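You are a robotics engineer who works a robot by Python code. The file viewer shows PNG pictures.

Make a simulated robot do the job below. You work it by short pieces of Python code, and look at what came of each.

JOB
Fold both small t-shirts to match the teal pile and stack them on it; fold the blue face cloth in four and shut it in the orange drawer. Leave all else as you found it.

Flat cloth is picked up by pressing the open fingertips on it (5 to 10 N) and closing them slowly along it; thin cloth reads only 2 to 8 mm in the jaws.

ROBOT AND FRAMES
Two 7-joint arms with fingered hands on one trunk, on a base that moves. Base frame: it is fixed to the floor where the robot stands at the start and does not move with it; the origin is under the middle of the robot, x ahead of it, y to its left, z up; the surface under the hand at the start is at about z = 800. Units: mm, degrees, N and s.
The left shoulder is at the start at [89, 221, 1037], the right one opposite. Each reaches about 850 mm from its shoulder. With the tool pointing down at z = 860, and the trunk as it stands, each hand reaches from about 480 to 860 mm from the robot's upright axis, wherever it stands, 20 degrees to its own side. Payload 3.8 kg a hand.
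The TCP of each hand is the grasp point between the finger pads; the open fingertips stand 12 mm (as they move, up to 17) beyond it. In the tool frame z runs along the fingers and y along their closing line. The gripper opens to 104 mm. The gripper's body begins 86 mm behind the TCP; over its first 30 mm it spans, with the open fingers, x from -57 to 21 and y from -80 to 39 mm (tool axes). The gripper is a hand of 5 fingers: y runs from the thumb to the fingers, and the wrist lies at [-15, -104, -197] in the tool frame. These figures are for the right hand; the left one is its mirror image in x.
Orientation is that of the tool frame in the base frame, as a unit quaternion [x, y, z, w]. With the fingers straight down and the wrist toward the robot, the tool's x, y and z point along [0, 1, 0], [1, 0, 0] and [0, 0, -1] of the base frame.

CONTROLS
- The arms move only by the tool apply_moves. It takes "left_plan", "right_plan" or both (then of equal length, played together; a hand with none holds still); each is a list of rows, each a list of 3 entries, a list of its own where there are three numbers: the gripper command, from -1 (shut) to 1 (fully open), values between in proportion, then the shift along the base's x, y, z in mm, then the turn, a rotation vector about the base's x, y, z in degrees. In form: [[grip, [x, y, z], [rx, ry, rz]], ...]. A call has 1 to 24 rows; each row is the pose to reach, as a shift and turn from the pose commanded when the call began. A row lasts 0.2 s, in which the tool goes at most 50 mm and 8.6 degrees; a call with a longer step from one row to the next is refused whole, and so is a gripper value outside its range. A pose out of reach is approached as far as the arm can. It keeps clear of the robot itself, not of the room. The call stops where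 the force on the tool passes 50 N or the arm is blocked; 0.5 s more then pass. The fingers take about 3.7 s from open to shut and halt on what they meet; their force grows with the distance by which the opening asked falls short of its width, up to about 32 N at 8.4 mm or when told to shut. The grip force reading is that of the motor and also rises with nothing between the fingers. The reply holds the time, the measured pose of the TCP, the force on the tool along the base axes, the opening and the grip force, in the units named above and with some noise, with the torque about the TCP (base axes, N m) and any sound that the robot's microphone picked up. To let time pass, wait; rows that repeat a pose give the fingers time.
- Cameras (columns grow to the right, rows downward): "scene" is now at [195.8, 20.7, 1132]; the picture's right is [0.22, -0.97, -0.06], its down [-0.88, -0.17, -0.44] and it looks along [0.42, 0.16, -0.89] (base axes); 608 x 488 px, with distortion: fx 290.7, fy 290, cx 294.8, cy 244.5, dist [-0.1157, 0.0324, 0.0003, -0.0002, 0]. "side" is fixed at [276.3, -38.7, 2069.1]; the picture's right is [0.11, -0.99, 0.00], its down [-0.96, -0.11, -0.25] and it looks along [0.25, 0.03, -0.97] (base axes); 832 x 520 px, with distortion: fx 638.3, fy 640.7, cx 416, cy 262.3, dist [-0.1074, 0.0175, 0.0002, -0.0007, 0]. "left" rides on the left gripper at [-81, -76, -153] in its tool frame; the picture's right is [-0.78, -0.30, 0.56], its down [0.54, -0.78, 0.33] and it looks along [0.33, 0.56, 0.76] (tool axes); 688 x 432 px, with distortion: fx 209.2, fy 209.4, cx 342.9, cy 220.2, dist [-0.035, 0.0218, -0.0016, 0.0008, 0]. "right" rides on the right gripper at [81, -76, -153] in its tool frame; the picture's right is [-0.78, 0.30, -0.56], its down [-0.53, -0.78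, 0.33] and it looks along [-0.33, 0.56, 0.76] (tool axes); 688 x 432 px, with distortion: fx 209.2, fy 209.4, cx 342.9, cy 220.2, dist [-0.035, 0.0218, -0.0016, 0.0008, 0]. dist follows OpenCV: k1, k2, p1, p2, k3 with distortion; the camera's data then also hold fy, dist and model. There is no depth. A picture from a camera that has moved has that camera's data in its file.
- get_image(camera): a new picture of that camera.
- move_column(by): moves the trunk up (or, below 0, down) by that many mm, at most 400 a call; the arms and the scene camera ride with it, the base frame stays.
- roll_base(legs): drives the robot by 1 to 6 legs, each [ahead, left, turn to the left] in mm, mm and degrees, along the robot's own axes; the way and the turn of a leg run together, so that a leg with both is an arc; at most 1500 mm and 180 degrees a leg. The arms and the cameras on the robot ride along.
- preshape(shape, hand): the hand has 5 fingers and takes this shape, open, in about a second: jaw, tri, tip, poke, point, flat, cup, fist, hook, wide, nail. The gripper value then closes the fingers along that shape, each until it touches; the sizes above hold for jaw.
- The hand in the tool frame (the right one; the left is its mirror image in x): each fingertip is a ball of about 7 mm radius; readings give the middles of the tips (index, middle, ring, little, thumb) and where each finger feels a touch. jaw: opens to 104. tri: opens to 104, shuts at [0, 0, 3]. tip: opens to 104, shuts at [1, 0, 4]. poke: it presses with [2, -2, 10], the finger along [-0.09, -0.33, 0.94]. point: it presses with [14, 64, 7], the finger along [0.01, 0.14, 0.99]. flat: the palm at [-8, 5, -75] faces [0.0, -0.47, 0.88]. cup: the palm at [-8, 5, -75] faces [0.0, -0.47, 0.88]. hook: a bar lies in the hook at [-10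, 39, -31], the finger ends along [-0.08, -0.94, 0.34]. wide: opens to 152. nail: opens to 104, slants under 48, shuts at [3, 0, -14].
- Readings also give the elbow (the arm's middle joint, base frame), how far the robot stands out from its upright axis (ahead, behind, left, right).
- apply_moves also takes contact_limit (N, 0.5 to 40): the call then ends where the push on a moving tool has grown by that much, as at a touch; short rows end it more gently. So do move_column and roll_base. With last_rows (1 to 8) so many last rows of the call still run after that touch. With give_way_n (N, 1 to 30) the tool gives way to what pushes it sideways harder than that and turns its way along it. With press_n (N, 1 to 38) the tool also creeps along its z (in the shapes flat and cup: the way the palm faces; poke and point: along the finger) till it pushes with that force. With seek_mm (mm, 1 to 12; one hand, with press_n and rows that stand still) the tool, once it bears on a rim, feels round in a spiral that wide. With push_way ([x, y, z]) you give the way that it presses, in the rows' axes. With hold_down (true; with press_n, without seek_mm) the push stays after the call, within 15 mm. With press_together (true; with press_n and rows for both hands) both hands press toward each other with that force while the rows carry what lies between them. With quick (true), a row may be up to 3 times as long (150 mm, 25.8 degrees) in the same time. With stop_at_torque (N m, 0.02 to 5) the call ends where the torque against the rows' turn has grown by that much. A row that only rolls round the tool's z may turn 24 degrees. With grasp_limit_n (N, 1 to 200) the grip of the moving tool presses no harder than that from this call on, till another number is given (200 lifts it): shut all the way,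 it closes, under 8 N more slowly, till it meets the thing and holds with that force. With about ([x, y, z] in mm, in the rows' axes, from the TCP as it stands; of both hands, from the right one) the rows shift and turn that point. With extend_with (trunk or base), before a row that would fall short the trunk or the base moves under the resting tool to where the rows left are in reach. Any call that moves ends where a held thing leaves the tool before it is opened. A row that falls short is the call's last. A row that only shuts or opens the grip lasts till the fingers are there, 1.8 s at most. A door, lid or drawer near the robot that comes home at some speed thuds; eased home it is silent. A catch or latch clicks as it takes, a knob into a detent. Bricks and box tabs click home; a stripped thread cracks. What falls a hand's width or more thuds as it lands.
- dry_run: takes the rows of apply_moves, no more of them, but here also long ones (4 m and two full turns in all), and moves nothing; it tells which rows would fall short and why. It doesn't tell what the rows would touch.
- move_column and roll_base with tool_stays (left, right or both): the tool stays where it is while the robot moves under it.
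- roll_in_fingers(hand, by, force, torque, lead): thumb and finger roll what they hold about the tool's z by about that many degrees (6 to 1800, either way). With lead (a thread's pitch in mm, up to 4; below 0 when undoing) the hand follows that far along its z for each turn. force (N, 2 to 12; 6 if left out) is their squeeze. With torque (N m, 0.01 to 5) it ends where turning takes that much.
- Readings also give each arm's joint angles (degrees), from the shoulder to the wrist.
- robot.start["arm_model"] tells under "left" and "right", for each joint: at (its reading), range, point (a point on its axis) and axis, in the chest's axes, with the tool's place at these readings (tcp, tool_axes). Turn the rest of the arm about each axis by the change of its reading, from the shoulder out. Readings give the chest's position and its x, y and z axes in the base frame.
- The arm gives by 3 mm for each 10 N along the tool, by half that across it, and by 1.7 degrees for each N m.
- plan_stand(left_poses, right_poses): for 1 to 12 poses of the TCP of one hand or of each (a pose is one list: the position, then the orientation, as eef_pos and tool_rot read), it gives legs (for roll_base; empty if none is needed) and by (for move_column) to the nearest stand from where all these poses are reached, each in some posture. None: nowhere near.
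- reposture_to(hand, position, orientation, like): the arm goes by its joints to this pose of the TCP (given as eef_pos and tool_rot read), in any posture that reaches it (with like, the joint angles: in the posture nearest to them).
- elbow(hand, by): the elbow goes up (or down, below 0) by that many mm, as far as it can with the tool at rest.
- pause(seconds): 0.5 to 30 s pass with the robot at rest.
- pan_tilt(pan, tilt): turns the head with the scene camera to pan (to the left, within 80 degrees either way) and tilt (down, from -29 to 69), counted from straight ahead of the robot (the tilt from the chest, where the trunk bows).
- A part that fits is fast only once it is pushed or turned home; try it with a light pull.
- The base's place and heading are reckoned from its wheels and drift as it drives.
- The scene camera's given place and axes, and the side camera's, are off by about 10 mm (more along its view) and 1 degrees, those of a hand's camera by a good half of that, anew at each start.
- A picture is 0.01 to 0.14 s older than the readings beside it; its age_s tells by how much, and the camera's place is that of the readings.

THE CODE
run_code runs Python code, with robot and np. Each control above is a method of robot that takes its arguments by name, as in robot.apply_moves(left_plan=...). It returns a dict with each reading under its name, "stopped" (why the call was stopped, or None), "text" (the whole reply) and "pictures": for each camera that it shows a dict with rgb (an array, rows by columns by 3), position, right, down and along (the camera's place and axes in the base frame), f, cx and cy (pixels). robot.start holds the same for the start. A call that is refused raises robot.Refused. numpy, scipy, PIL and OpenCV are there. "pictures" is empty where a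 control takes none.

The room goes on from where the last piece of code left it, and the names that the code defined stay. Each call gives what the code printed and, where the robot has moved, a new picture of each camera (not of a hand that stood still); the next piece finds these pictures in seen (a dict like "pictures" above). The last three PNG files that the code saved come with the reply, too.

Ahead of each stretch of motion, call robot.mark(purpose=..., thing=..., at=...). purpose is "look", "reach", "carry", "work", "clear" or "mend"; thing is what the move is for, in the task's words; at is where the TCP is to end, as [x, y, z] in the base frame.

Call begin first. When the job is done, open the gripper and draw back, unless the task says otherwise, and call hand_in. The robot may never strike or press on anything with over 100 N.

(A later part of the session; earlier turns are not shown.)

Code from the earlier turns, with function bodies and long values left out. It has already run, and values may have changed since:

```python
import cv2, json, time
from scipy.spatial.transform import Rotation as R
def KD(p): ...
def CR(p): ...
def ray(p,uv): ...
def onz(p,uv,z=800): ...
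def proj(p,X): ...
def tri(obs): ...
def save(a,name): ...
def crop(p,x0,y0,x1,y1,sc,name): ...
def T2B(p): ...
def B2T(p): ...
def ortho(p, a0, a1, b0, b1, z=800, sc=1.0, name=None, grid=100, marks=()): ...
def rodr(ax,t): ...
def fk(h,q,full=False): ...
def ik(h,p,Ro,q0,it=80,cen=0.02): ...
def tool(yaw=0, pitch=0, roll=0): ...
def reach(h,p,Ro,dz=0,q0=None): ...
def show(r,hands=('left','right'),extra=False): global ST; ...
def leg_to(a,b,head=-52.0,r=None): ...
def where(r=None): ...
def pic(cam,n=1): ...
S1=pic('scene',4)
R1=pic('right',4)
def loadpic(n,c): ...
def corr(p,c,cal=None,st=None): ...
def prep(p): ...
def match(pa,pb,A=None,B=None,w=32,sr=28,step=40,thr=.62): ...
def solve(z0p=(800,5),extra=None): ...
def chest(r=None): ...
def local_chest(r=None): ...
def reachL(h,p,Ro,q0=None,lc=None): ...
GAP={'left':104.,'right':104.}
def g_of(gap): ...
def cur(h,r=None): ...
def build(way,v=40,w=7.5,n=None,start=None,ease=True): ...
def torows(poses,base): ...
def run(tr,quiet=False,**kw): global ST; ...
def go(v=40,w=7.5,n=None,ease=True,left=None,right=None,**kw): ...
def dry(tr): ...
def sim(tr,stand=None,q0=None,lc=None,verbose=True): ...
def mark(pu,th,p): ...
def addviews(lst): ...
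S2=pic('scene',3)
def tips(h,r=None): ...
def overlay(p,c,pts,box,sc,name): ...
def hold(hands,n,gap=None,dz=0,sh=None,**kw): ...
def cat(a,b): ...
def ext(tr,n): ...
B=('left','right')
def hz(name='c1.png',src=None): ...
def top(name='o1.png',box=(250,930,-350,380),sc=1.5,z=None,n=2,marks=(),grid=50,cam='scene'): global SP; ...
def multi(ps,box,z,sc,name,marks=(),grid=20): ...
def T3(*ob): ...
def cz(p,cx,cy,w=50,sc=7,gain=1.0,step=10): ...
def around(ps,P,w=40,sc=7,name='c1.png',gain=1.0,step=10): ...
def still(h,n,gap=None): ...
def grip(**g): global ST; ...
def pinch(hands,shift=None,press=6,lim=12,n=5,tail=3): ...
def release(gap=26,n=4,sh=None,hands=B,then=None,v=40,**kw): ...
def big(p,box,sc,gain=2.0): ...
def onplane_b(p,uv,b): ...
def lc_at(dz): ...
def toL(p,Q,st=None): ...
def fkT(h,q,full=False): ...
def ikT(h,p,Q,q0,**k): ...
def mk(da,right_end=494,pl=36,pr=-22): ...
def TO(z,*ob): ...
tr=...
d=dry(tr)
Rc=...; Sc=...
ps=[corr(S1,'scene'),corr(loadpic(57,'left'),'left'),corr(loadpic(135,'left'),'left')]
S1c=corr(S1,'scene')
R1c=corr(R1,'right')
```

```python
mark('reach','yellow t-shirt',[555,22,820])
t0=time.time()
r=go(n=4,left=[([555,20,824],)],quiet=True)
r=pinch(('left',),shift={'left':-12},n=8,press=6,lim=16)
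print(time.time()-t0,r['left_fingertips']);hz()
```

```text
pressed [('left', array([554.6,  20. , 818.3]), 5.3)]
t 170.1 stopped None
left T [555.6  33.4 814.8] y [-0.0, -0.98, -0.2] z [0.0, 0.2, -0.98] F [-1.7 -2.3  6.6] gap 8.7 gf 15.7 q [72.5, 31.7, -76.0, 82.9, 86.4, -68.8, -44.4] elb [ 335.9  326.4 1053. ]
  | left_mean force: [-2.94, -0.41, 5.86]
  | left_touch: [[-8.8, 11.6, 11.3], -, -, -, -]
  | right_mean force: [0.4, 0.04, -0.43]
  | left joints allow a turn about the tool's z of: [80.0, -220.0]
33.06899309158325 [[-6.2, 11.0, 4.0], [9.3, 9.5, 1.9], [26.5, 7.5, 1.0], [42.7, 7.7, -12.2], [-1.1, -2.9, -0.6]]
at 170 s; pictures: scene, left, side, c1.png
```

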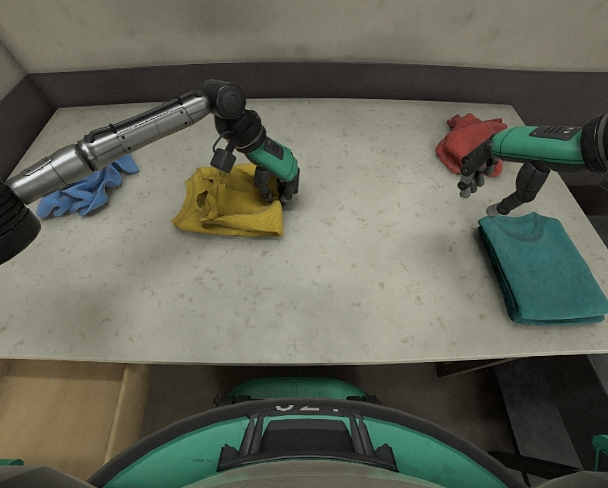

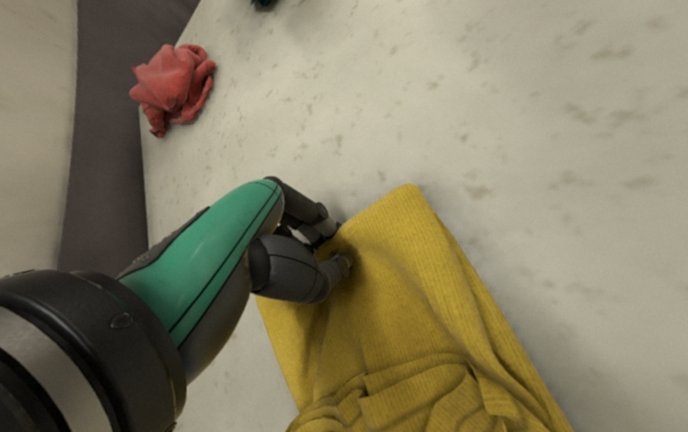

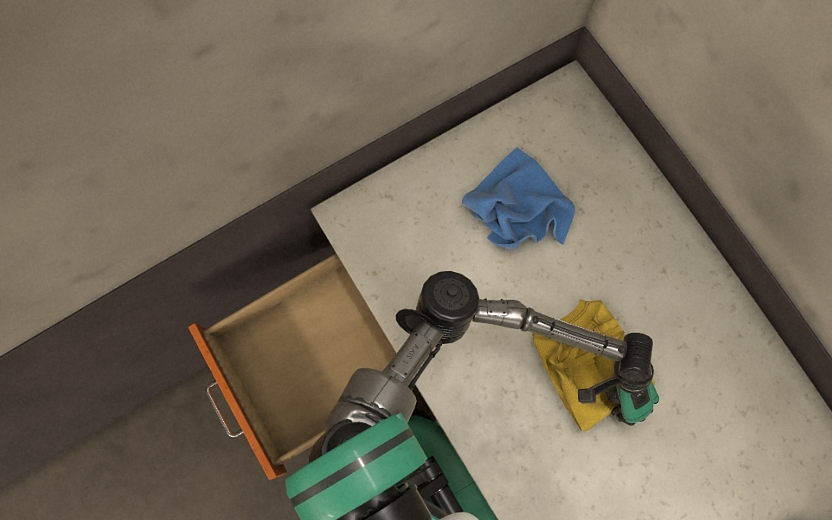

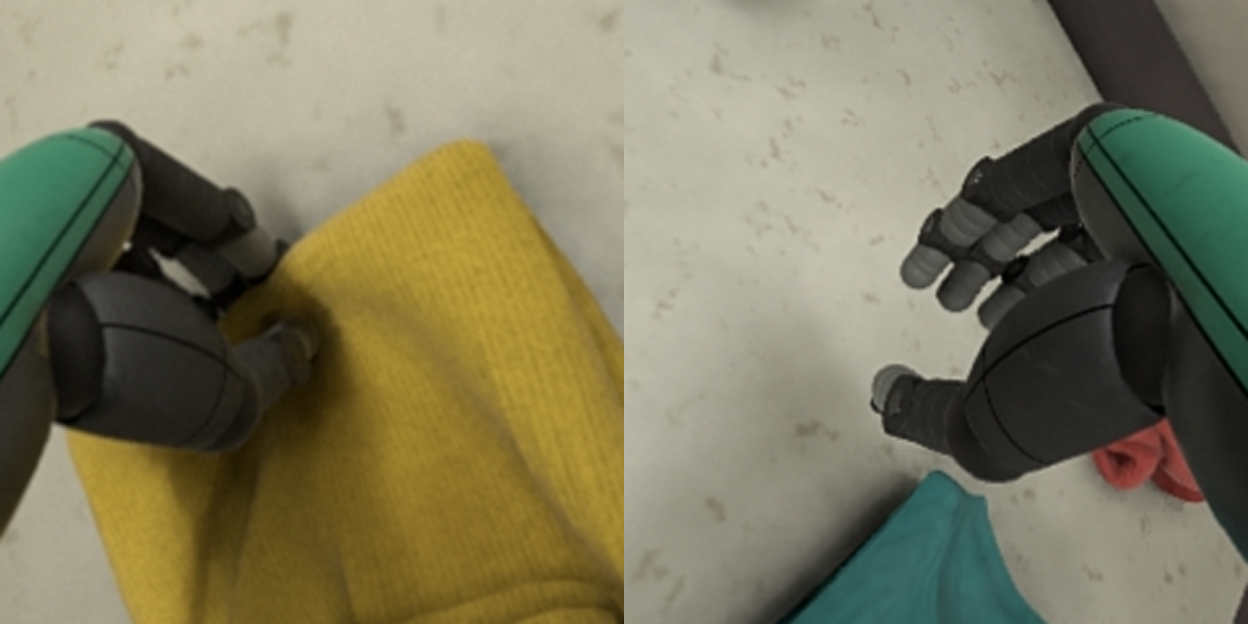

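```python
tr=build(dict(left=[([555,40,860],tool(-90,-8)),([550,75,960],tool(-88,0)),([535,80,1050],tool(-70,0))]),v=30)
sim(tr)
mark('carry','yellow t-shirt',[535,80,1050])
t0=time.time();r=run(tr);print(time.time()-t0,r['left_fingertips'])
```

```text
left bad [] of 10 elbow min 1056 margin 39 q [ 85.  50. -60. 104.  98. -76. -18.]
t 173.4 stopped None
left T [ 534.5   80.7 1045.6] y [0.34, -0.94, -0.0] z [-0.0, 0.0, -1.0] F [-1.3 -0.7 -0.5] gap 7.3 gf 15.5 q [84.3, 50.0, -59.5, 104.1, 97.9, -76.5, -17.9] elb [ 299.9  405.1 1123.8]
  | left joints allow a turn about the tool's z of: [140.0, -200.0]
26.607544660568237 [[-7.4, 10.7, 4.1], [11.4, 9.5, 2.9], [27.0, 6.2, 0.6], [42.7, 7.7, -12.2], [-0.1, -3.1, -0.8]]
at 174 s; pictures: scene, left, side
```

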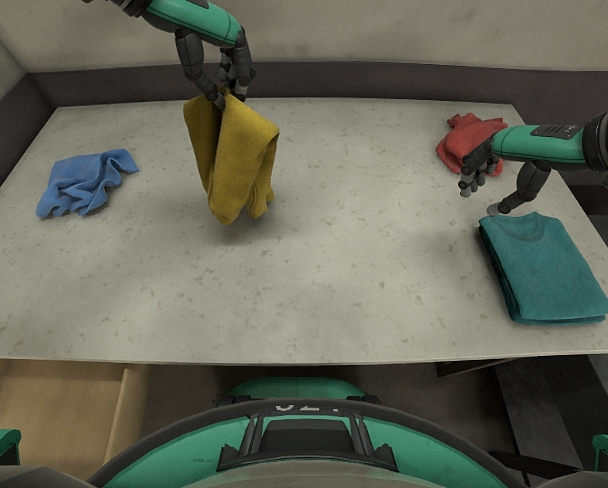

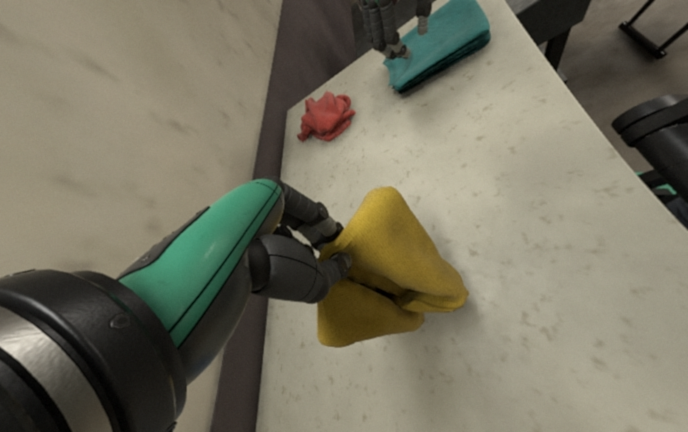

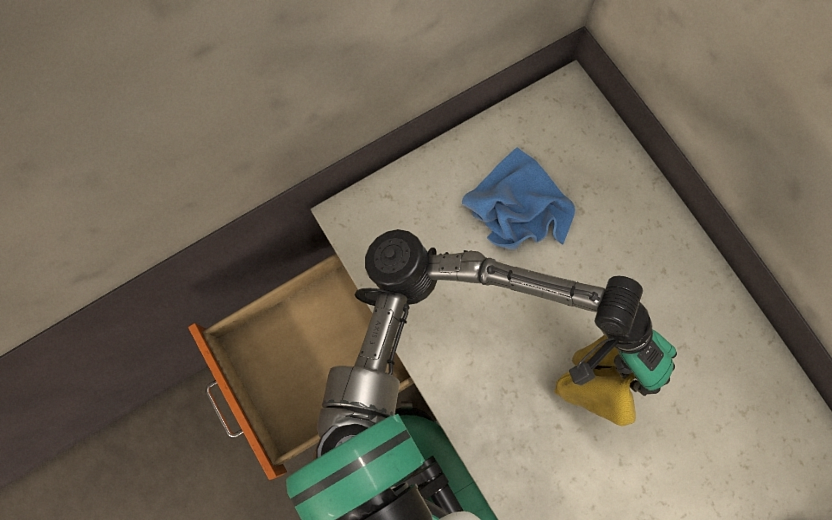

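```python
p=corr(seen['left'],'left')
print(B2T(onz(p,[[621,27],[660,56],[567,80],[545,60]],0)))
save(ortho(p,-1000,500,-1700,-100,z=0,sc=.5,grid=200),'o1.png')
```

```text
[[ -353.4 -1067.3     0. ]
 [ -360.5  -823.1     0. ]
 [ -149.9  -913.      0. ]
 [ -129.3 -1104.5     0. ]]
at 174 s; pictures: o1.png
```

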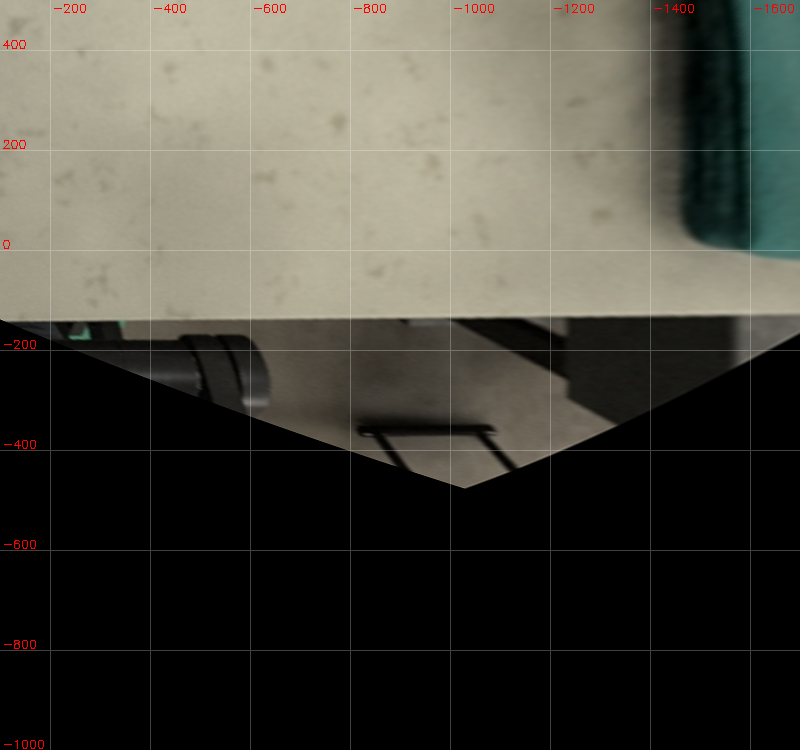

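```python
def Rb(deg): return R.from_euler('y',-deg,degrees=True).as_matrix()   # fingers swing toward +a
def Ra(deg): return R.from_euler('x',deg,degrees=True).as_matrix()    # fingers swing toward +b
def two(a,b,z,hw=65,toe=35,pit=0,gap=None):
    return dict(left=([a,b+hw,z],Rb(pit)@tool(-toe),gap),right=([a,b-hw,z],Rb(pit)@tool(toe),gap))
def seq(*L): return {h:[x[h] for x in L] for h in B}
w=seq(two(495,-240,870),two(495,-240,815),two(470,-240,950),two(480,-300,1080),two(520,-460,1080),two(500,-460,1040,pit=10),two(400,-460,940,pit=25),two(312,-460,868,pit=40))
st0={h:(np.array(w[h][0][0],float),w[h][0][1]) for h in B}
trP=build(w,start=st0,v=45)
q0={'left':[45,40,-42,100,50,-70,0],'right':[45,40,-42,100,50,-70,0]}
for st in([-100,-400,0],[-130,-400,0],[-70,-380,0]):
    print(st);sim(trP,st,q0=q0)
print(local_chest())
```

```text
[-100, -400, 0]
left bad [] of 25 elbow min 936 margin 10 q [ 27.  41. -68. 134. -30. -61.  45.]
right bad [] of 25 elbow min 1019 margin 2 q [ 25.  71. -63. 142. -32. -47.  65.]
[-130, -400, 0]
left bad [] of 25 elbow min 942 margin 14 q [ 32.  40. -67. 130. -26. -59.  45.]
right bad [] of 25 elbow min 1034 margin 7 q [ 30.  68. -63. 137. -27. -45.  63.]
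[-70, -380, 0]
left bad [] of 25 elbow min 916 margin 8 q [ 22.  36. -69. 135. -36. -64.  42.]
right bad [(22, 5), (23, 9), (24, 7)] of 25 elbow min 1001 margin 0 q [ -8.  72. -35. 144. -41. -40.  67.]
(array([   5.2,   -0.2, 1161.8]), array([[ 1. , -0. ,  0.1],
       [ 0. ,  1. ,  0. ],
       [-0.1,  0. ,  1. ]]))
at 174 s; pictures: none, as the robot has not moved
```

```python
tr=build(dict(left=[([505,130,1065],tool(0,0))]),v=30,w=6.5);sim(tr)
mark('carry','yellow t-shirt',[330,-236,1065])
t0=time.time();r=run(tr)
r=robot.roll_base(legs=[leg_to(-125,-390,head=-52.0)]);show(r,extra=True);print(where(),time.time()-t0)
```

```text
left bad [] of 13 elbow min 1125 margin 17 q [108.  60. -82. 127.  71. -87.  67.]
t 177.6 stopped None
left T [ 505.2  130.7 1065.3] y [1.0, 0.0, -0.0] z [-0.0, 0.01, -1.0] F [ 0.4 -0.1 -0.7] gap 7.3 gf 15.9 q [92.8, 57.5, -65.0, 127.4, 66.2, -94.2, 64.6] elb [ 275.8  429.2 1155. ]
  | left joints allow a turn about the tool's z of: [210.0, -130.0]
t 181.5 stopped None
left T [ 333.7 -237.6 1065.9] y [1.0, 0.0, 0.0] z [0.0, 0.0, -1.0] F [ 0.2 -0.1 -1.3] gap 7.3 gf 16.2 q [92.7, 57.7, -64.8, 127.5, 66.4, -93.9, 64.5] elb [ 102.3   61.1 1155. ]
right T [ 260.5 -648.7  965.2] y [0.82, 0.58, -0.0] z [-0.0, 0.0, -1.0] F [ 0.2  0.3 -0.5] gap 28.6 gf 0.1 q [84.1, 97.5, -76.0, 136.9, 88.7, -52.5, 5.4] elb [ -87.5 -906.3 1165.9]
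  | trunk travel left (down, up): [-234.0, 222.0]
  | robot x, y, heading: [-389.6, -140.8, -52.5]
  | stands out: [510.0, 380.0, 520.0, 580.0]
  | chest position: [-381.9, -148.8, 1162.0]
  | chest axes: [[0.6085, -0.7829, -0.1298], [0.7896, 0.6136, 0.0006], [0.0792, -0.1028, 0.9915]]
  | head pan, tilt: [0.1, 52.0]
[-128.9 -393.7   -0.5] 72.87316966056824
at 182 s; pictures: scene, right, left, side
```

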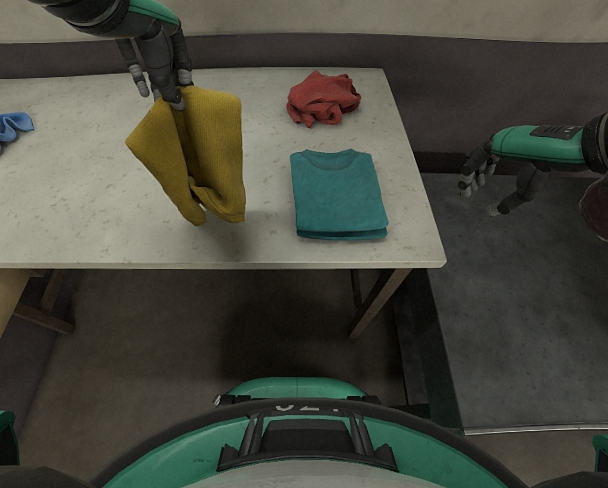

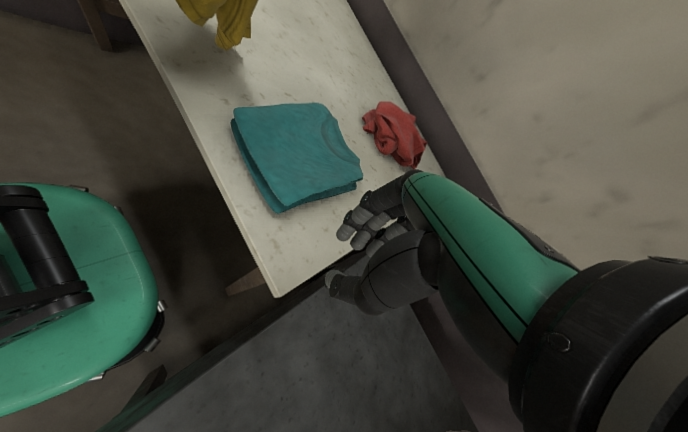

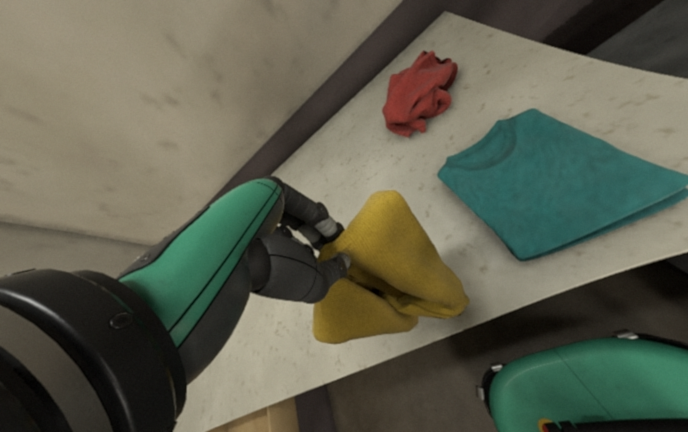

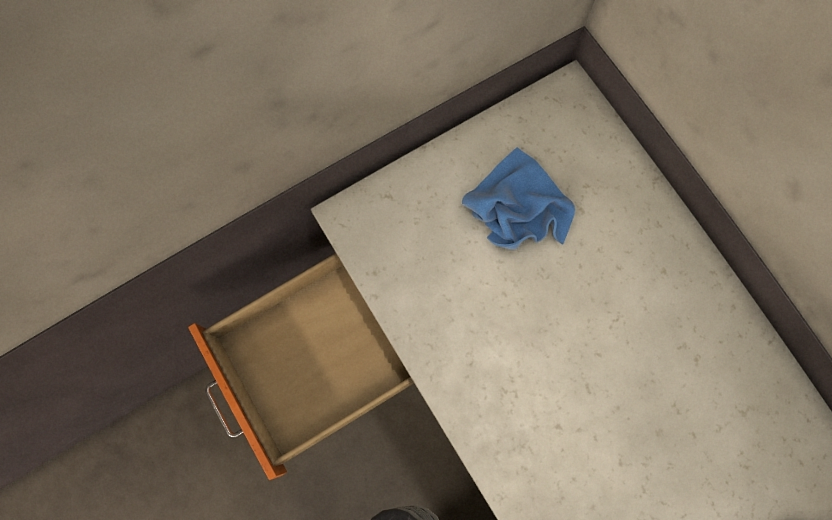

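```python
tr=build(dict(left=[([362,-232,1025],),([428,-230,948],tool(0,-3)),([488,-230,862],tool(0,-8)),([515,-230,820],tool(0,-12))]),v=24);sim(tr)
mark('carry','yellow t-shirt',[515,-230,820])
t0=time.time();r=run(tr);print(time.time()-t0)
top(box=(230,620,-620,-80),sc=2,z=815,n=1);
```

```text
left bad [] of 15 elbow min 1069 margin 17 q [ 76.  31. -76.  68.  57. -66.  40.]
t 186.2 stopped None
left T [ 514.9 -229.4  820.1] y [0.98, -0.0, -0.21] z [-0.21, -0.0, -0.98] F [-0.3 -0.   1.7] gap 7.3 gf 16.1 q [76.4, 31.0, -76.5, 68.2, 56.7, -65.5, 39.7] elb [ 172.3  -45.7 1069. ]
  | left joints allow a turn about the tool's z of: [60.0, -70.0]
43.176915407180786
at 186 s; pictures: scene, left, side, o1.png
```

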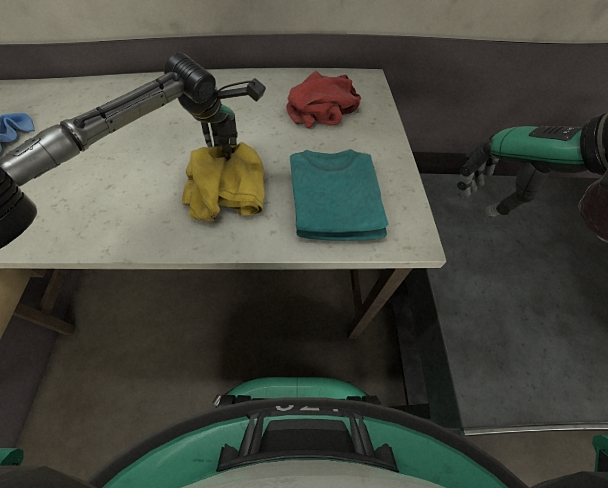

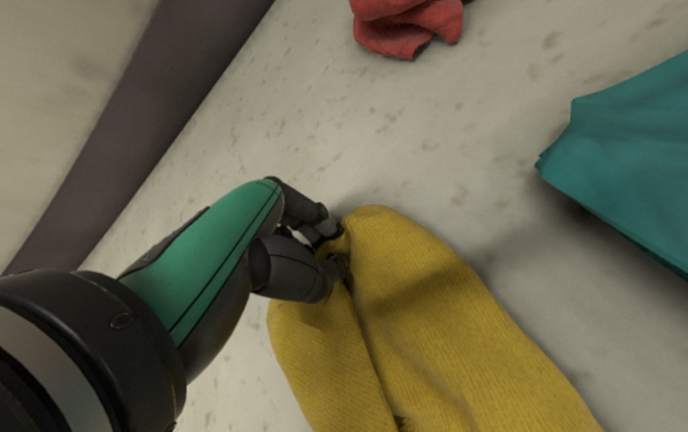

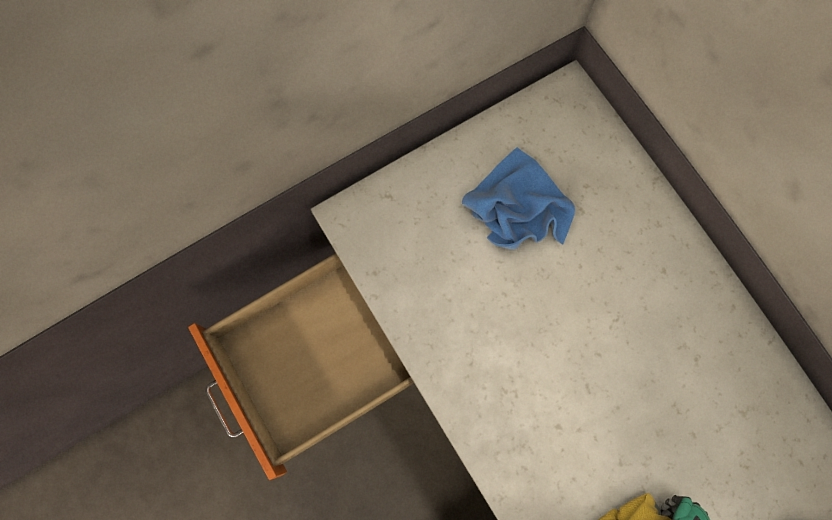

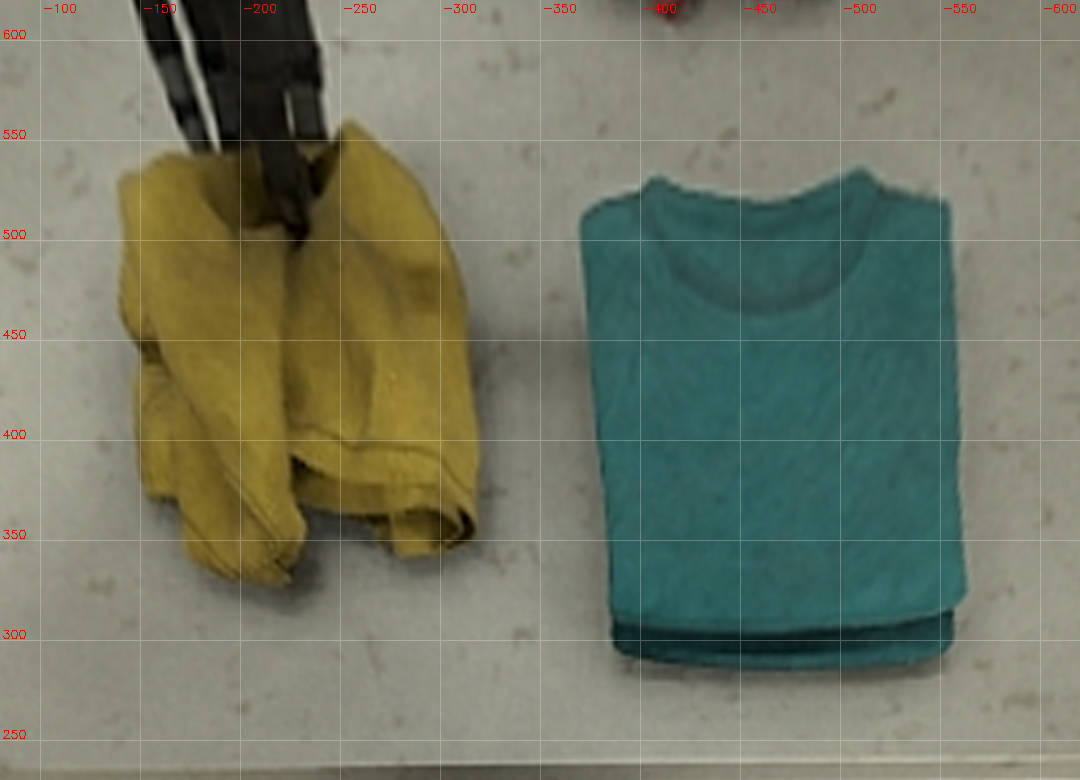

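```python
mark('mend','yellow t-shirt',[510,-160,900])
t0=time.time()
GAP['right']=28
a=hold(('left',),5,gap=36);b=build(dict(right=[([330,-560,975],tool(35),40)]),n=5);a.update(b);GAP.update(left=36,right=40)
c=build(dict(left=[([515,-222,870],tool(-8,-6),44),([505,-160,905],tool(-30),44)],right=[([420,-430,965],None,44),([500,-305,905],tool(35),44)]),start={h:a[h][-1][:2] for h in B})
tr=cat(a,c);d=dry(tr)
r=run(tr);print(time.time()-t0)
Lc=corr(pic('left',2),'left');Sc=corr(pic('scene',2),'scene');Rc=corr(pic('right',2),'right')
multi([Lc,Sc,Rc],(300,600,-340,-100),825,2.2,'o1.png',grid=50)
```

```text
every row is in reach
left fingertips at the last pose, as now bent (base frame): [[179.0, -508.0, 901.0], [197.0, -504.0, 902.0], [212.0, -498.0, 904.0], [228.0, -498.0, 917.0], [184.0, -493.0, 905.0]]
right fingertips at the last pose, as now bent (base frame): [[89.0, -582.0, 901.0], [84.0, -599.0, 901.0], [79.0, -615.0, 904.0], [77.0, -630.0, 917.0], [46.0, -576.0, 902.0]]
t 189.9 stopped None
left T [ 505.7 -159.7  905. ] y [0.87, -0.5, -0.0] z [-0.01, -0.0, -1.0] F [-0.5 -0.3 -0.3] gap 42.6 gf 0.1 q [77.0, 50.4, -69.3, 81.4, 77.7, -55.8, -1.5] elb [ 120.9   36.2 1094.9]
right T [ 500.1 -305.1  904.9] y [0.82, 0.57, 0.0] z [0.0, 0.0, -1.0] F [ 0.2  0.2 -0.3] gap 43.7 gf 0.0 q [86.0, 8.6, -81.6, 64.4, 62.8, -56.5, 24.1] elb [ 209.5 -628.1 1103. ]
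  | left joints allow a turn about the tool's z of: [60.0, -140.0]
  | right joints allow a turn about the tool's z of: [70.0, -50.0]
32.66436219215393
at 190 s; pictures: scene, right, left, side, o1.png
```

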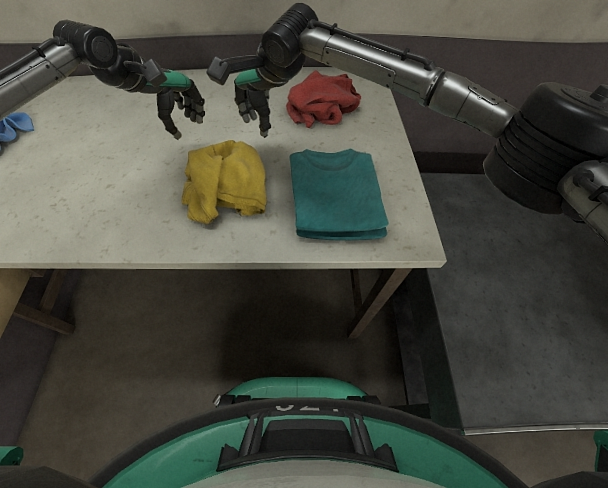

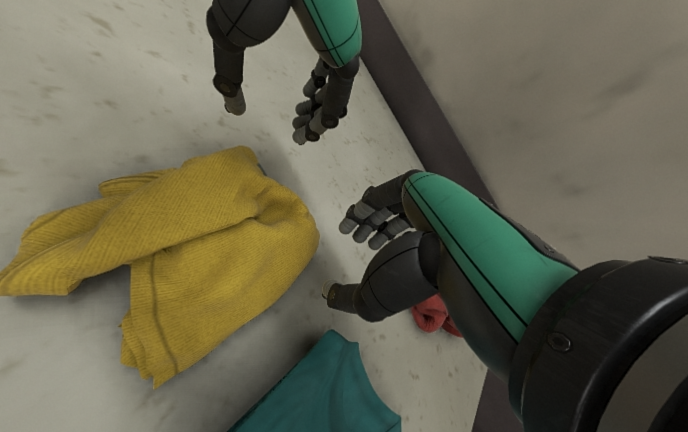

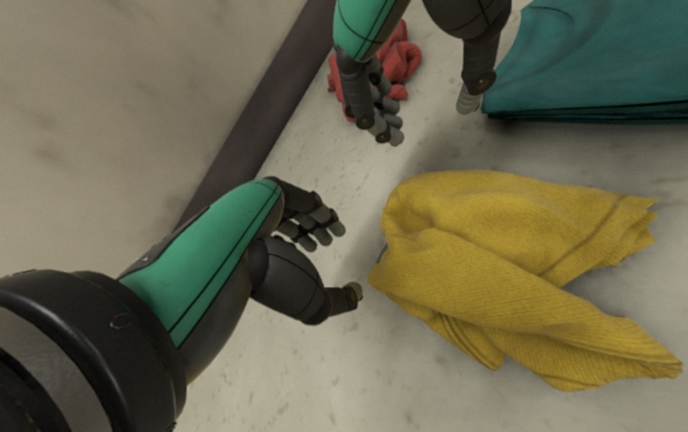

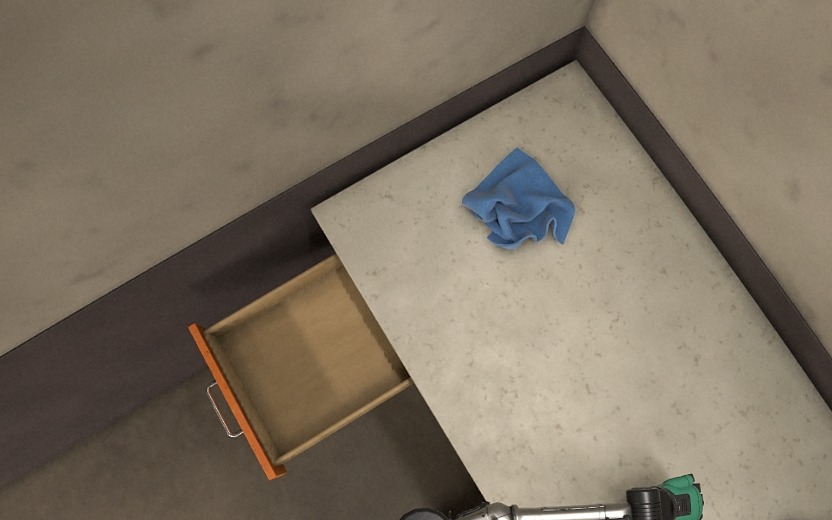

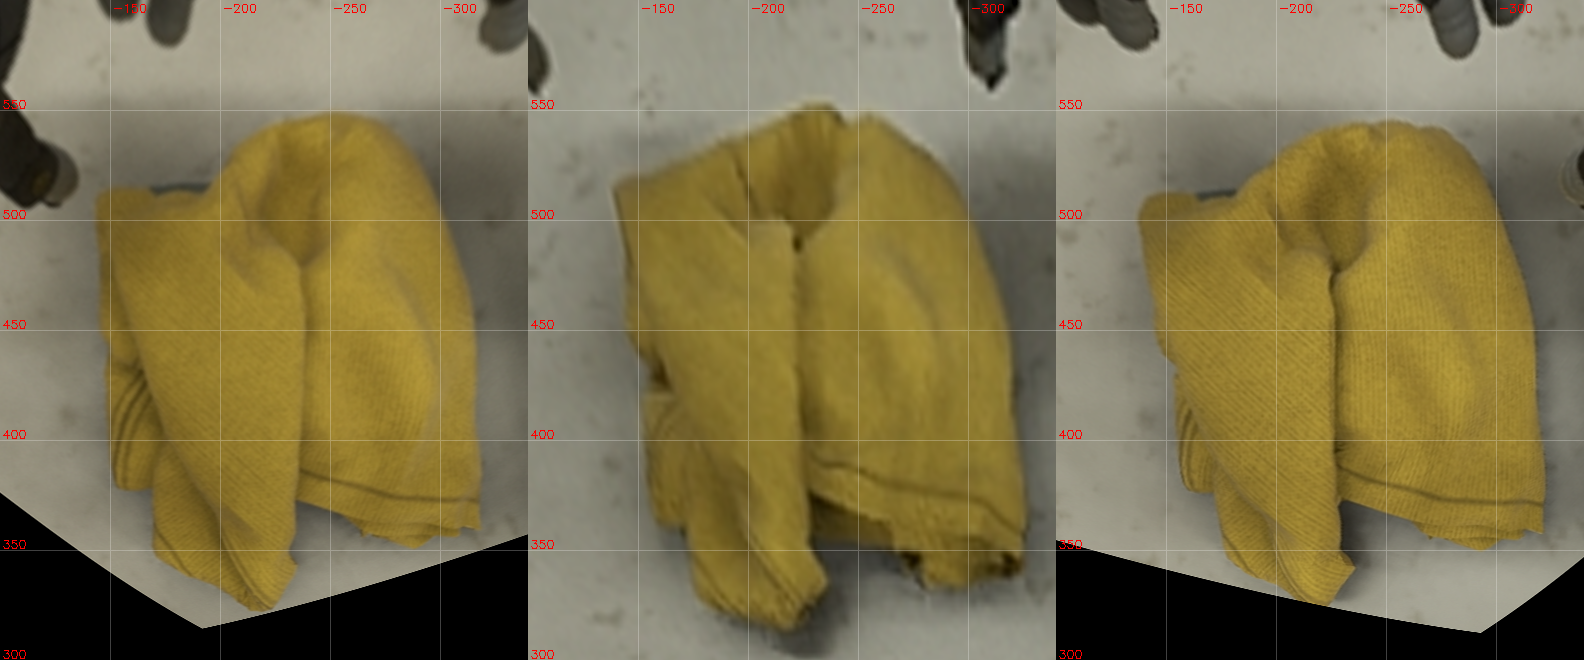

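```python
mark('mend','yellow t-shirt',[524,-272,818])
t0=time.time()
tr=build(dict(left=[([500,-150,910],),([495,-145,910],)],right=[([520,-278,868],tool(35),46),([524,-273,824],)]),v=25);d=dry(tr)
r=run(tr,quiet=True)
r=pinch(('right',),n=8,press=6,lim=16)
print(time.time()-t0,r['right_fingertips']);hz()
```

```text
every row is in reach
left fingertips at the last pose, as now bent (base frame): [[188.0, -508.0, 906.0], [205.0, -506.0, 906.0], [221.0, -505.0, 910.0], [237.0, -504.0, 922.0], [185.0, -449.0, 907.0]]
right fingertips at the last pose, as now bent (base frame): [[137.0, -584.0, 820.0], [132.0, -600.0, 820.0], [127.0, -616.0, 824.0], [126.0, -631.0, 836.0], [79.0, -573.0, 821.0]]
pressed [('right', array([ 524.2, -273. ,  814. ]), 4.5)]
t 196.3 stopped None
right T [ 523.8 -272.7  811.9] y [0.82, 0.58, 0.0] z [0.0, 0.0, -1.0] F [-0.7  0.1  5.2] gap 13.4 gf 16.1 q [78.5, -7.4, -81.0, 36.0, 63.0, -44.7, 11.3] elb [ 193.4 -546.9 1067.8]
  | left_mean force: [-0.61, 0.31, -0.15]
  | right_mean force: [-0.06, 0.08, 5.32]
  | right joints allow a turn about the tool's z of: [40.0, -10.0]
40.60967826843262 [[5.9, 14.6, 4.0], [-11.4, 13.8, 2.3], [-27.2, 8.5, -0.1], [-42.3, 11.5, -12.0], [1.4, -8.0, 0.8]]
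at 196 s; pictures: scene, right, left, side, c1.png
```

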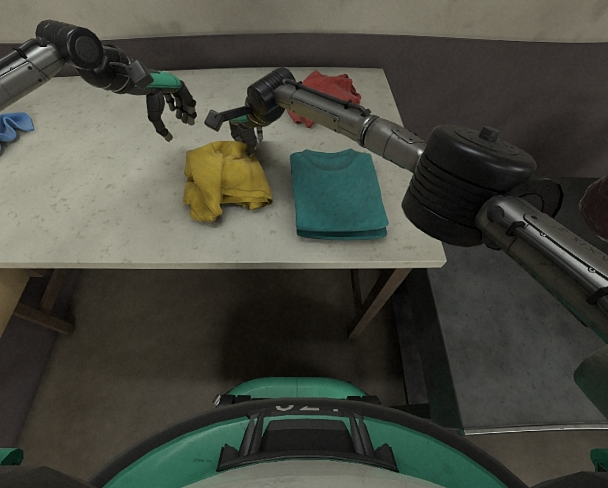

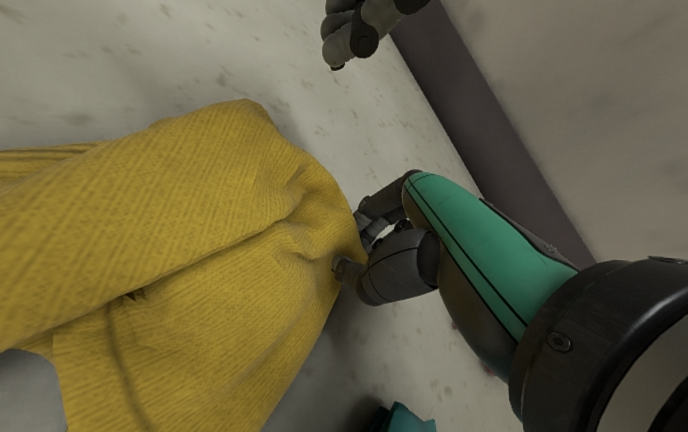

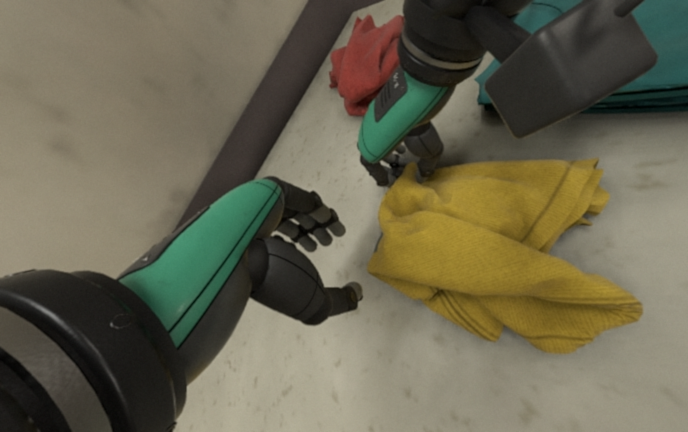

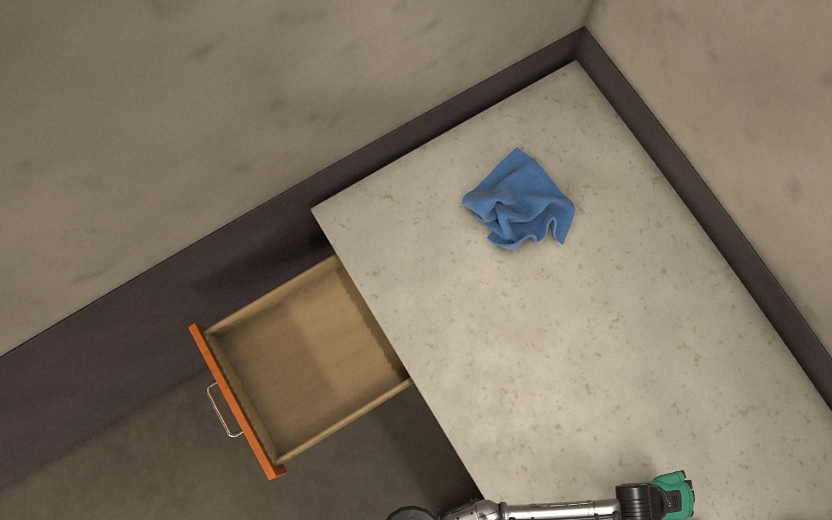

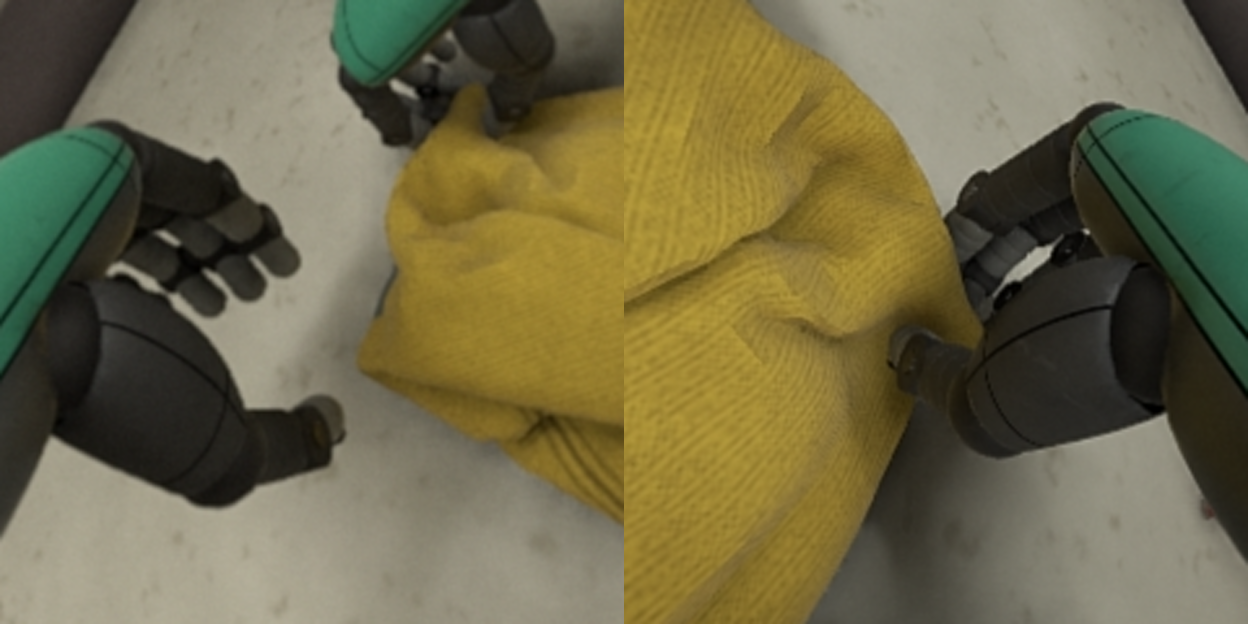

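```python
mark('mend','yellow t-shirt',[497,-165,865])
t0=time.time()
tr=build(dict(left=[([496,-152,890],tool(-33)),([497,-165,868],tool(-35))],right=[([521,-285,832],),([517,-310,835],)]),v=18);d=dry(tr)
r=run(tr);print(time.time()-t0)
Lc=corr(pic('left'),'left');Sc=corr(pic('scene'),'scene');Rc=corr(pic('right'),'right')
multi([Lc,Sc,Rc],(300,600,-360,-120),820,2.2,'o1.png',grid=50,marks=tips('left'))
```

```text
every row is in reach
left fingertips at the last pose, as now bent (base frame): [[171.0, -522.0, 864.0], [188.0, -522.0, 864.0], [204.0, -522.0, 868.0], [220.0, -523.0, 880.0], [174.0, -463.0, 865.0]]
right fingertips at the last pose, as now bent (base frame): [[89.0, -597.0, 828.0], [83.0, -613.0, 829.0], [74.0, -627.0, 832.0], [72.0, -643.0, 844.0], [66.0, -595.0, 831.0]]
t 197.6 stopped None
left T [ 496.8 -165.3  868.5] y [0.82, -0.57, 0.0] z [0.0, 0.0, -1.0] F [-0.9 -0.5  0.1] gap 42.6 gf 0.0 q [74.3, 50.5, -71.3, 80.7, 80.7, -51.5, -8.4] elb [ 117.4   36.4 1083.9]
right T [ 517.3 -310.2  832.2] y [0.82, 0.58, 0.0] z [0.0, 0.0, -1.0] F [ 0.1  0.4 -0.4] gap 12.0 gf 15.5 q [80.2, 4.4, -83.2, 52.9, 62.7, -48.0, 17.5] elb [ 202.6 -606.3 1073. ]
  | left joints allow a turn about the tool's z of: [60.0, -150.0]
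  | right joints allow a turn about the tool's z of: [60.0, -30.0]
12.522173643112183
at 198 s; pictures: scene, right, left, side, o1.png
```

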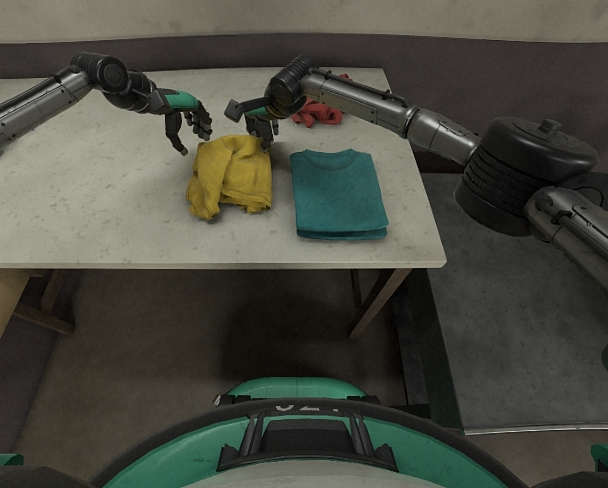

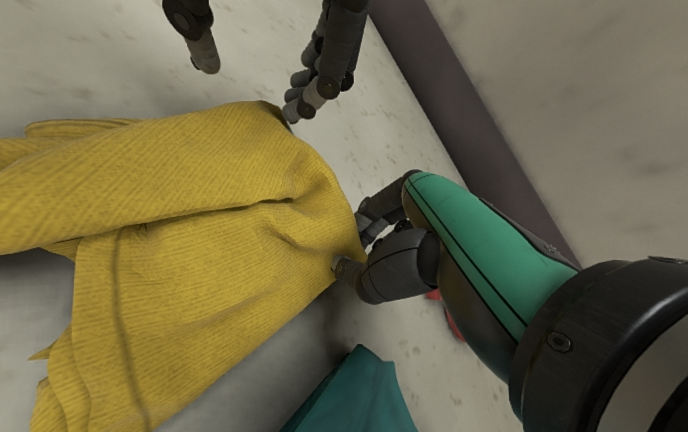

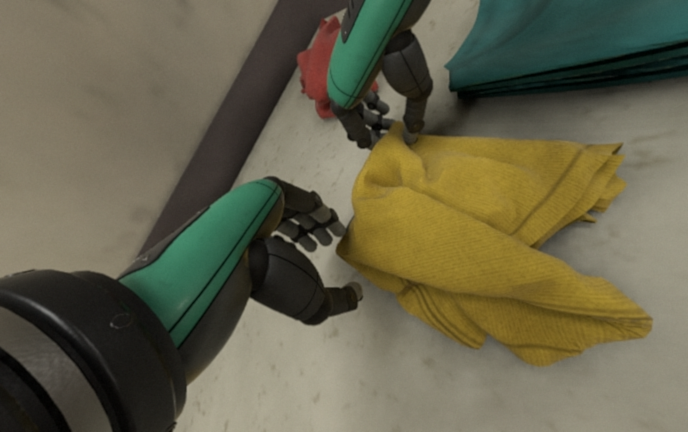

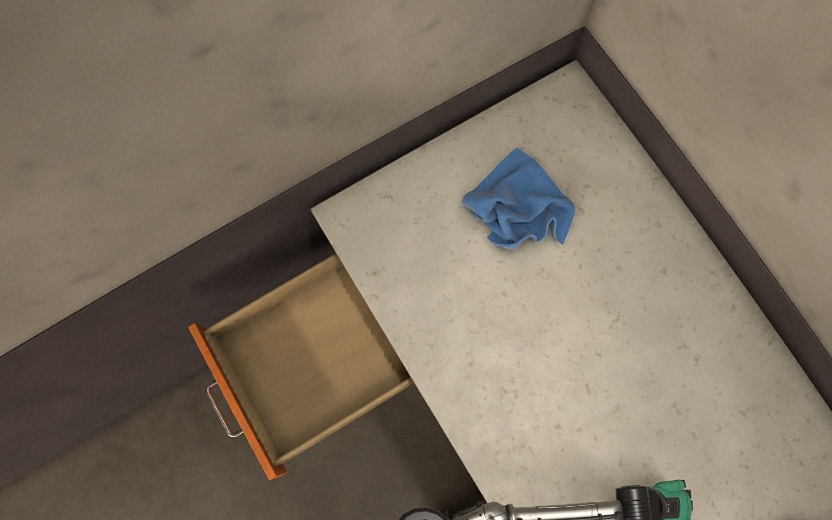

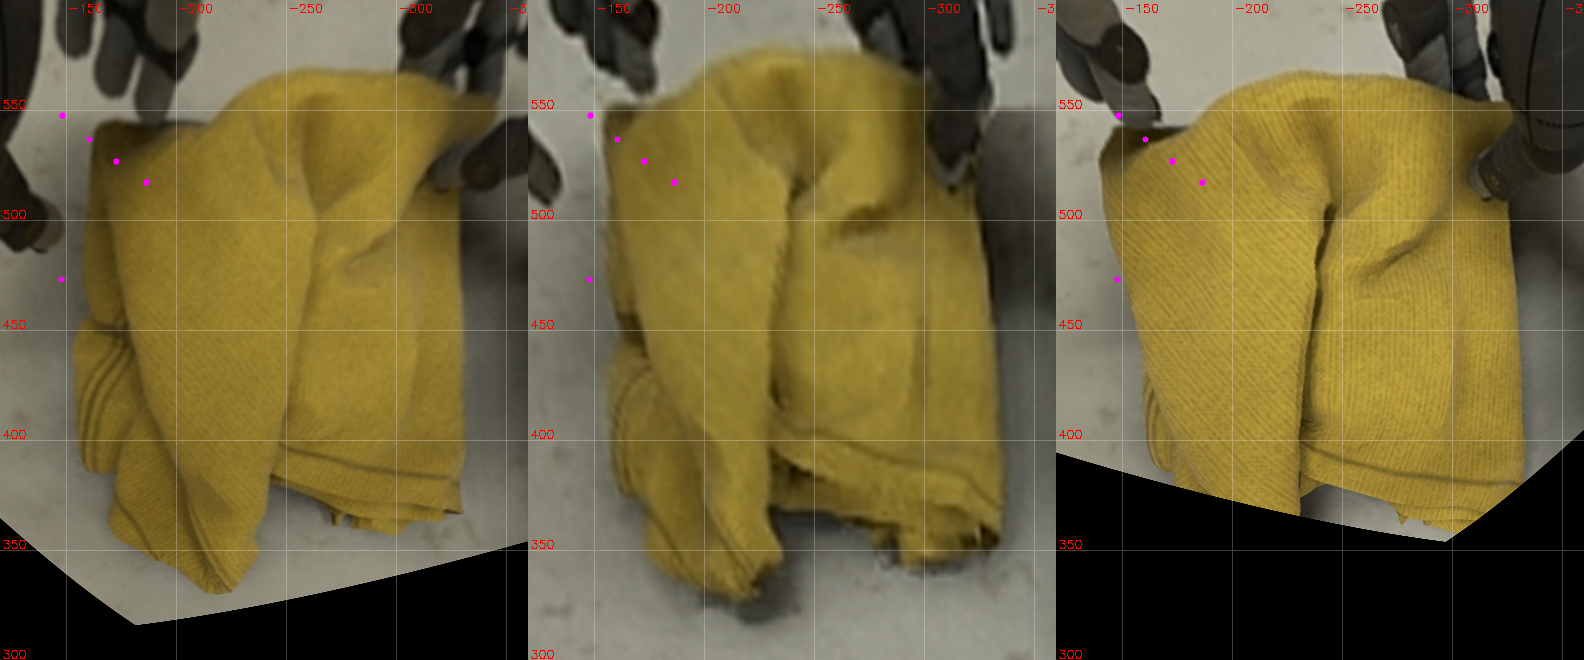

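```python
mark('mend','yellow t-shirt',[525,-182,815])
t0=time.time()
tr=build(dict(left=[([520,-178,858],),([525,-182,824],)]),v=22);d=dry(tr)
if 'every row' in d['text']:
    r=run(tr,quiet=True)
    r=pinch(('left',),n=8,press=6,lim=16)
    print(time.time()-t0,r['left_fingertips']);hz()
```

```text
every row is in reach
left fingertips at the last pose, as now bent (base frame): [[175.0, -555.0, 820.0], [192.0, -554.0, 820.0], [208.0, -554.0, 824.0], [224.0, -555.0, 836.0], [178.0, -496.0, 821.0]]
pressed [('left', array([ 525.1, -182.4,  813.9]), 3.9)]
t 204.6 stopped None
left T [ 525.3 -182.1  812.2] y [0.82, -0.57, 0.0] z [0.0, -0.0, -1.0] F [-1.6  0.7  6.3] gap 10.1 gf 15.7 q [70.9, 40.8, -71.2, 67.2, 80.1, -46.7, -14.2] elb [ 141.1   -1.1 1057.9]
  | left_mean force: [-0.73, 0.91, 5.45]
  | left_touch: [[-9.8, 12.0, 11.1], -, -, -, -]
  | right_mean force: [0.39, -0.01, -0.31]
  | left joints allow a turn about the tool's z of: [40.0, -120.0]
71.77941679954529 [[-6.7, 11.6, 2.4], [11.5, 10.6, 2.7], [27.3, 8.3, 0.1], [43.0, 9.7, -11.7], [-0.4, -4.5, -0.5]]
at 205 s; pictures: scene, left, side, c1.png
```

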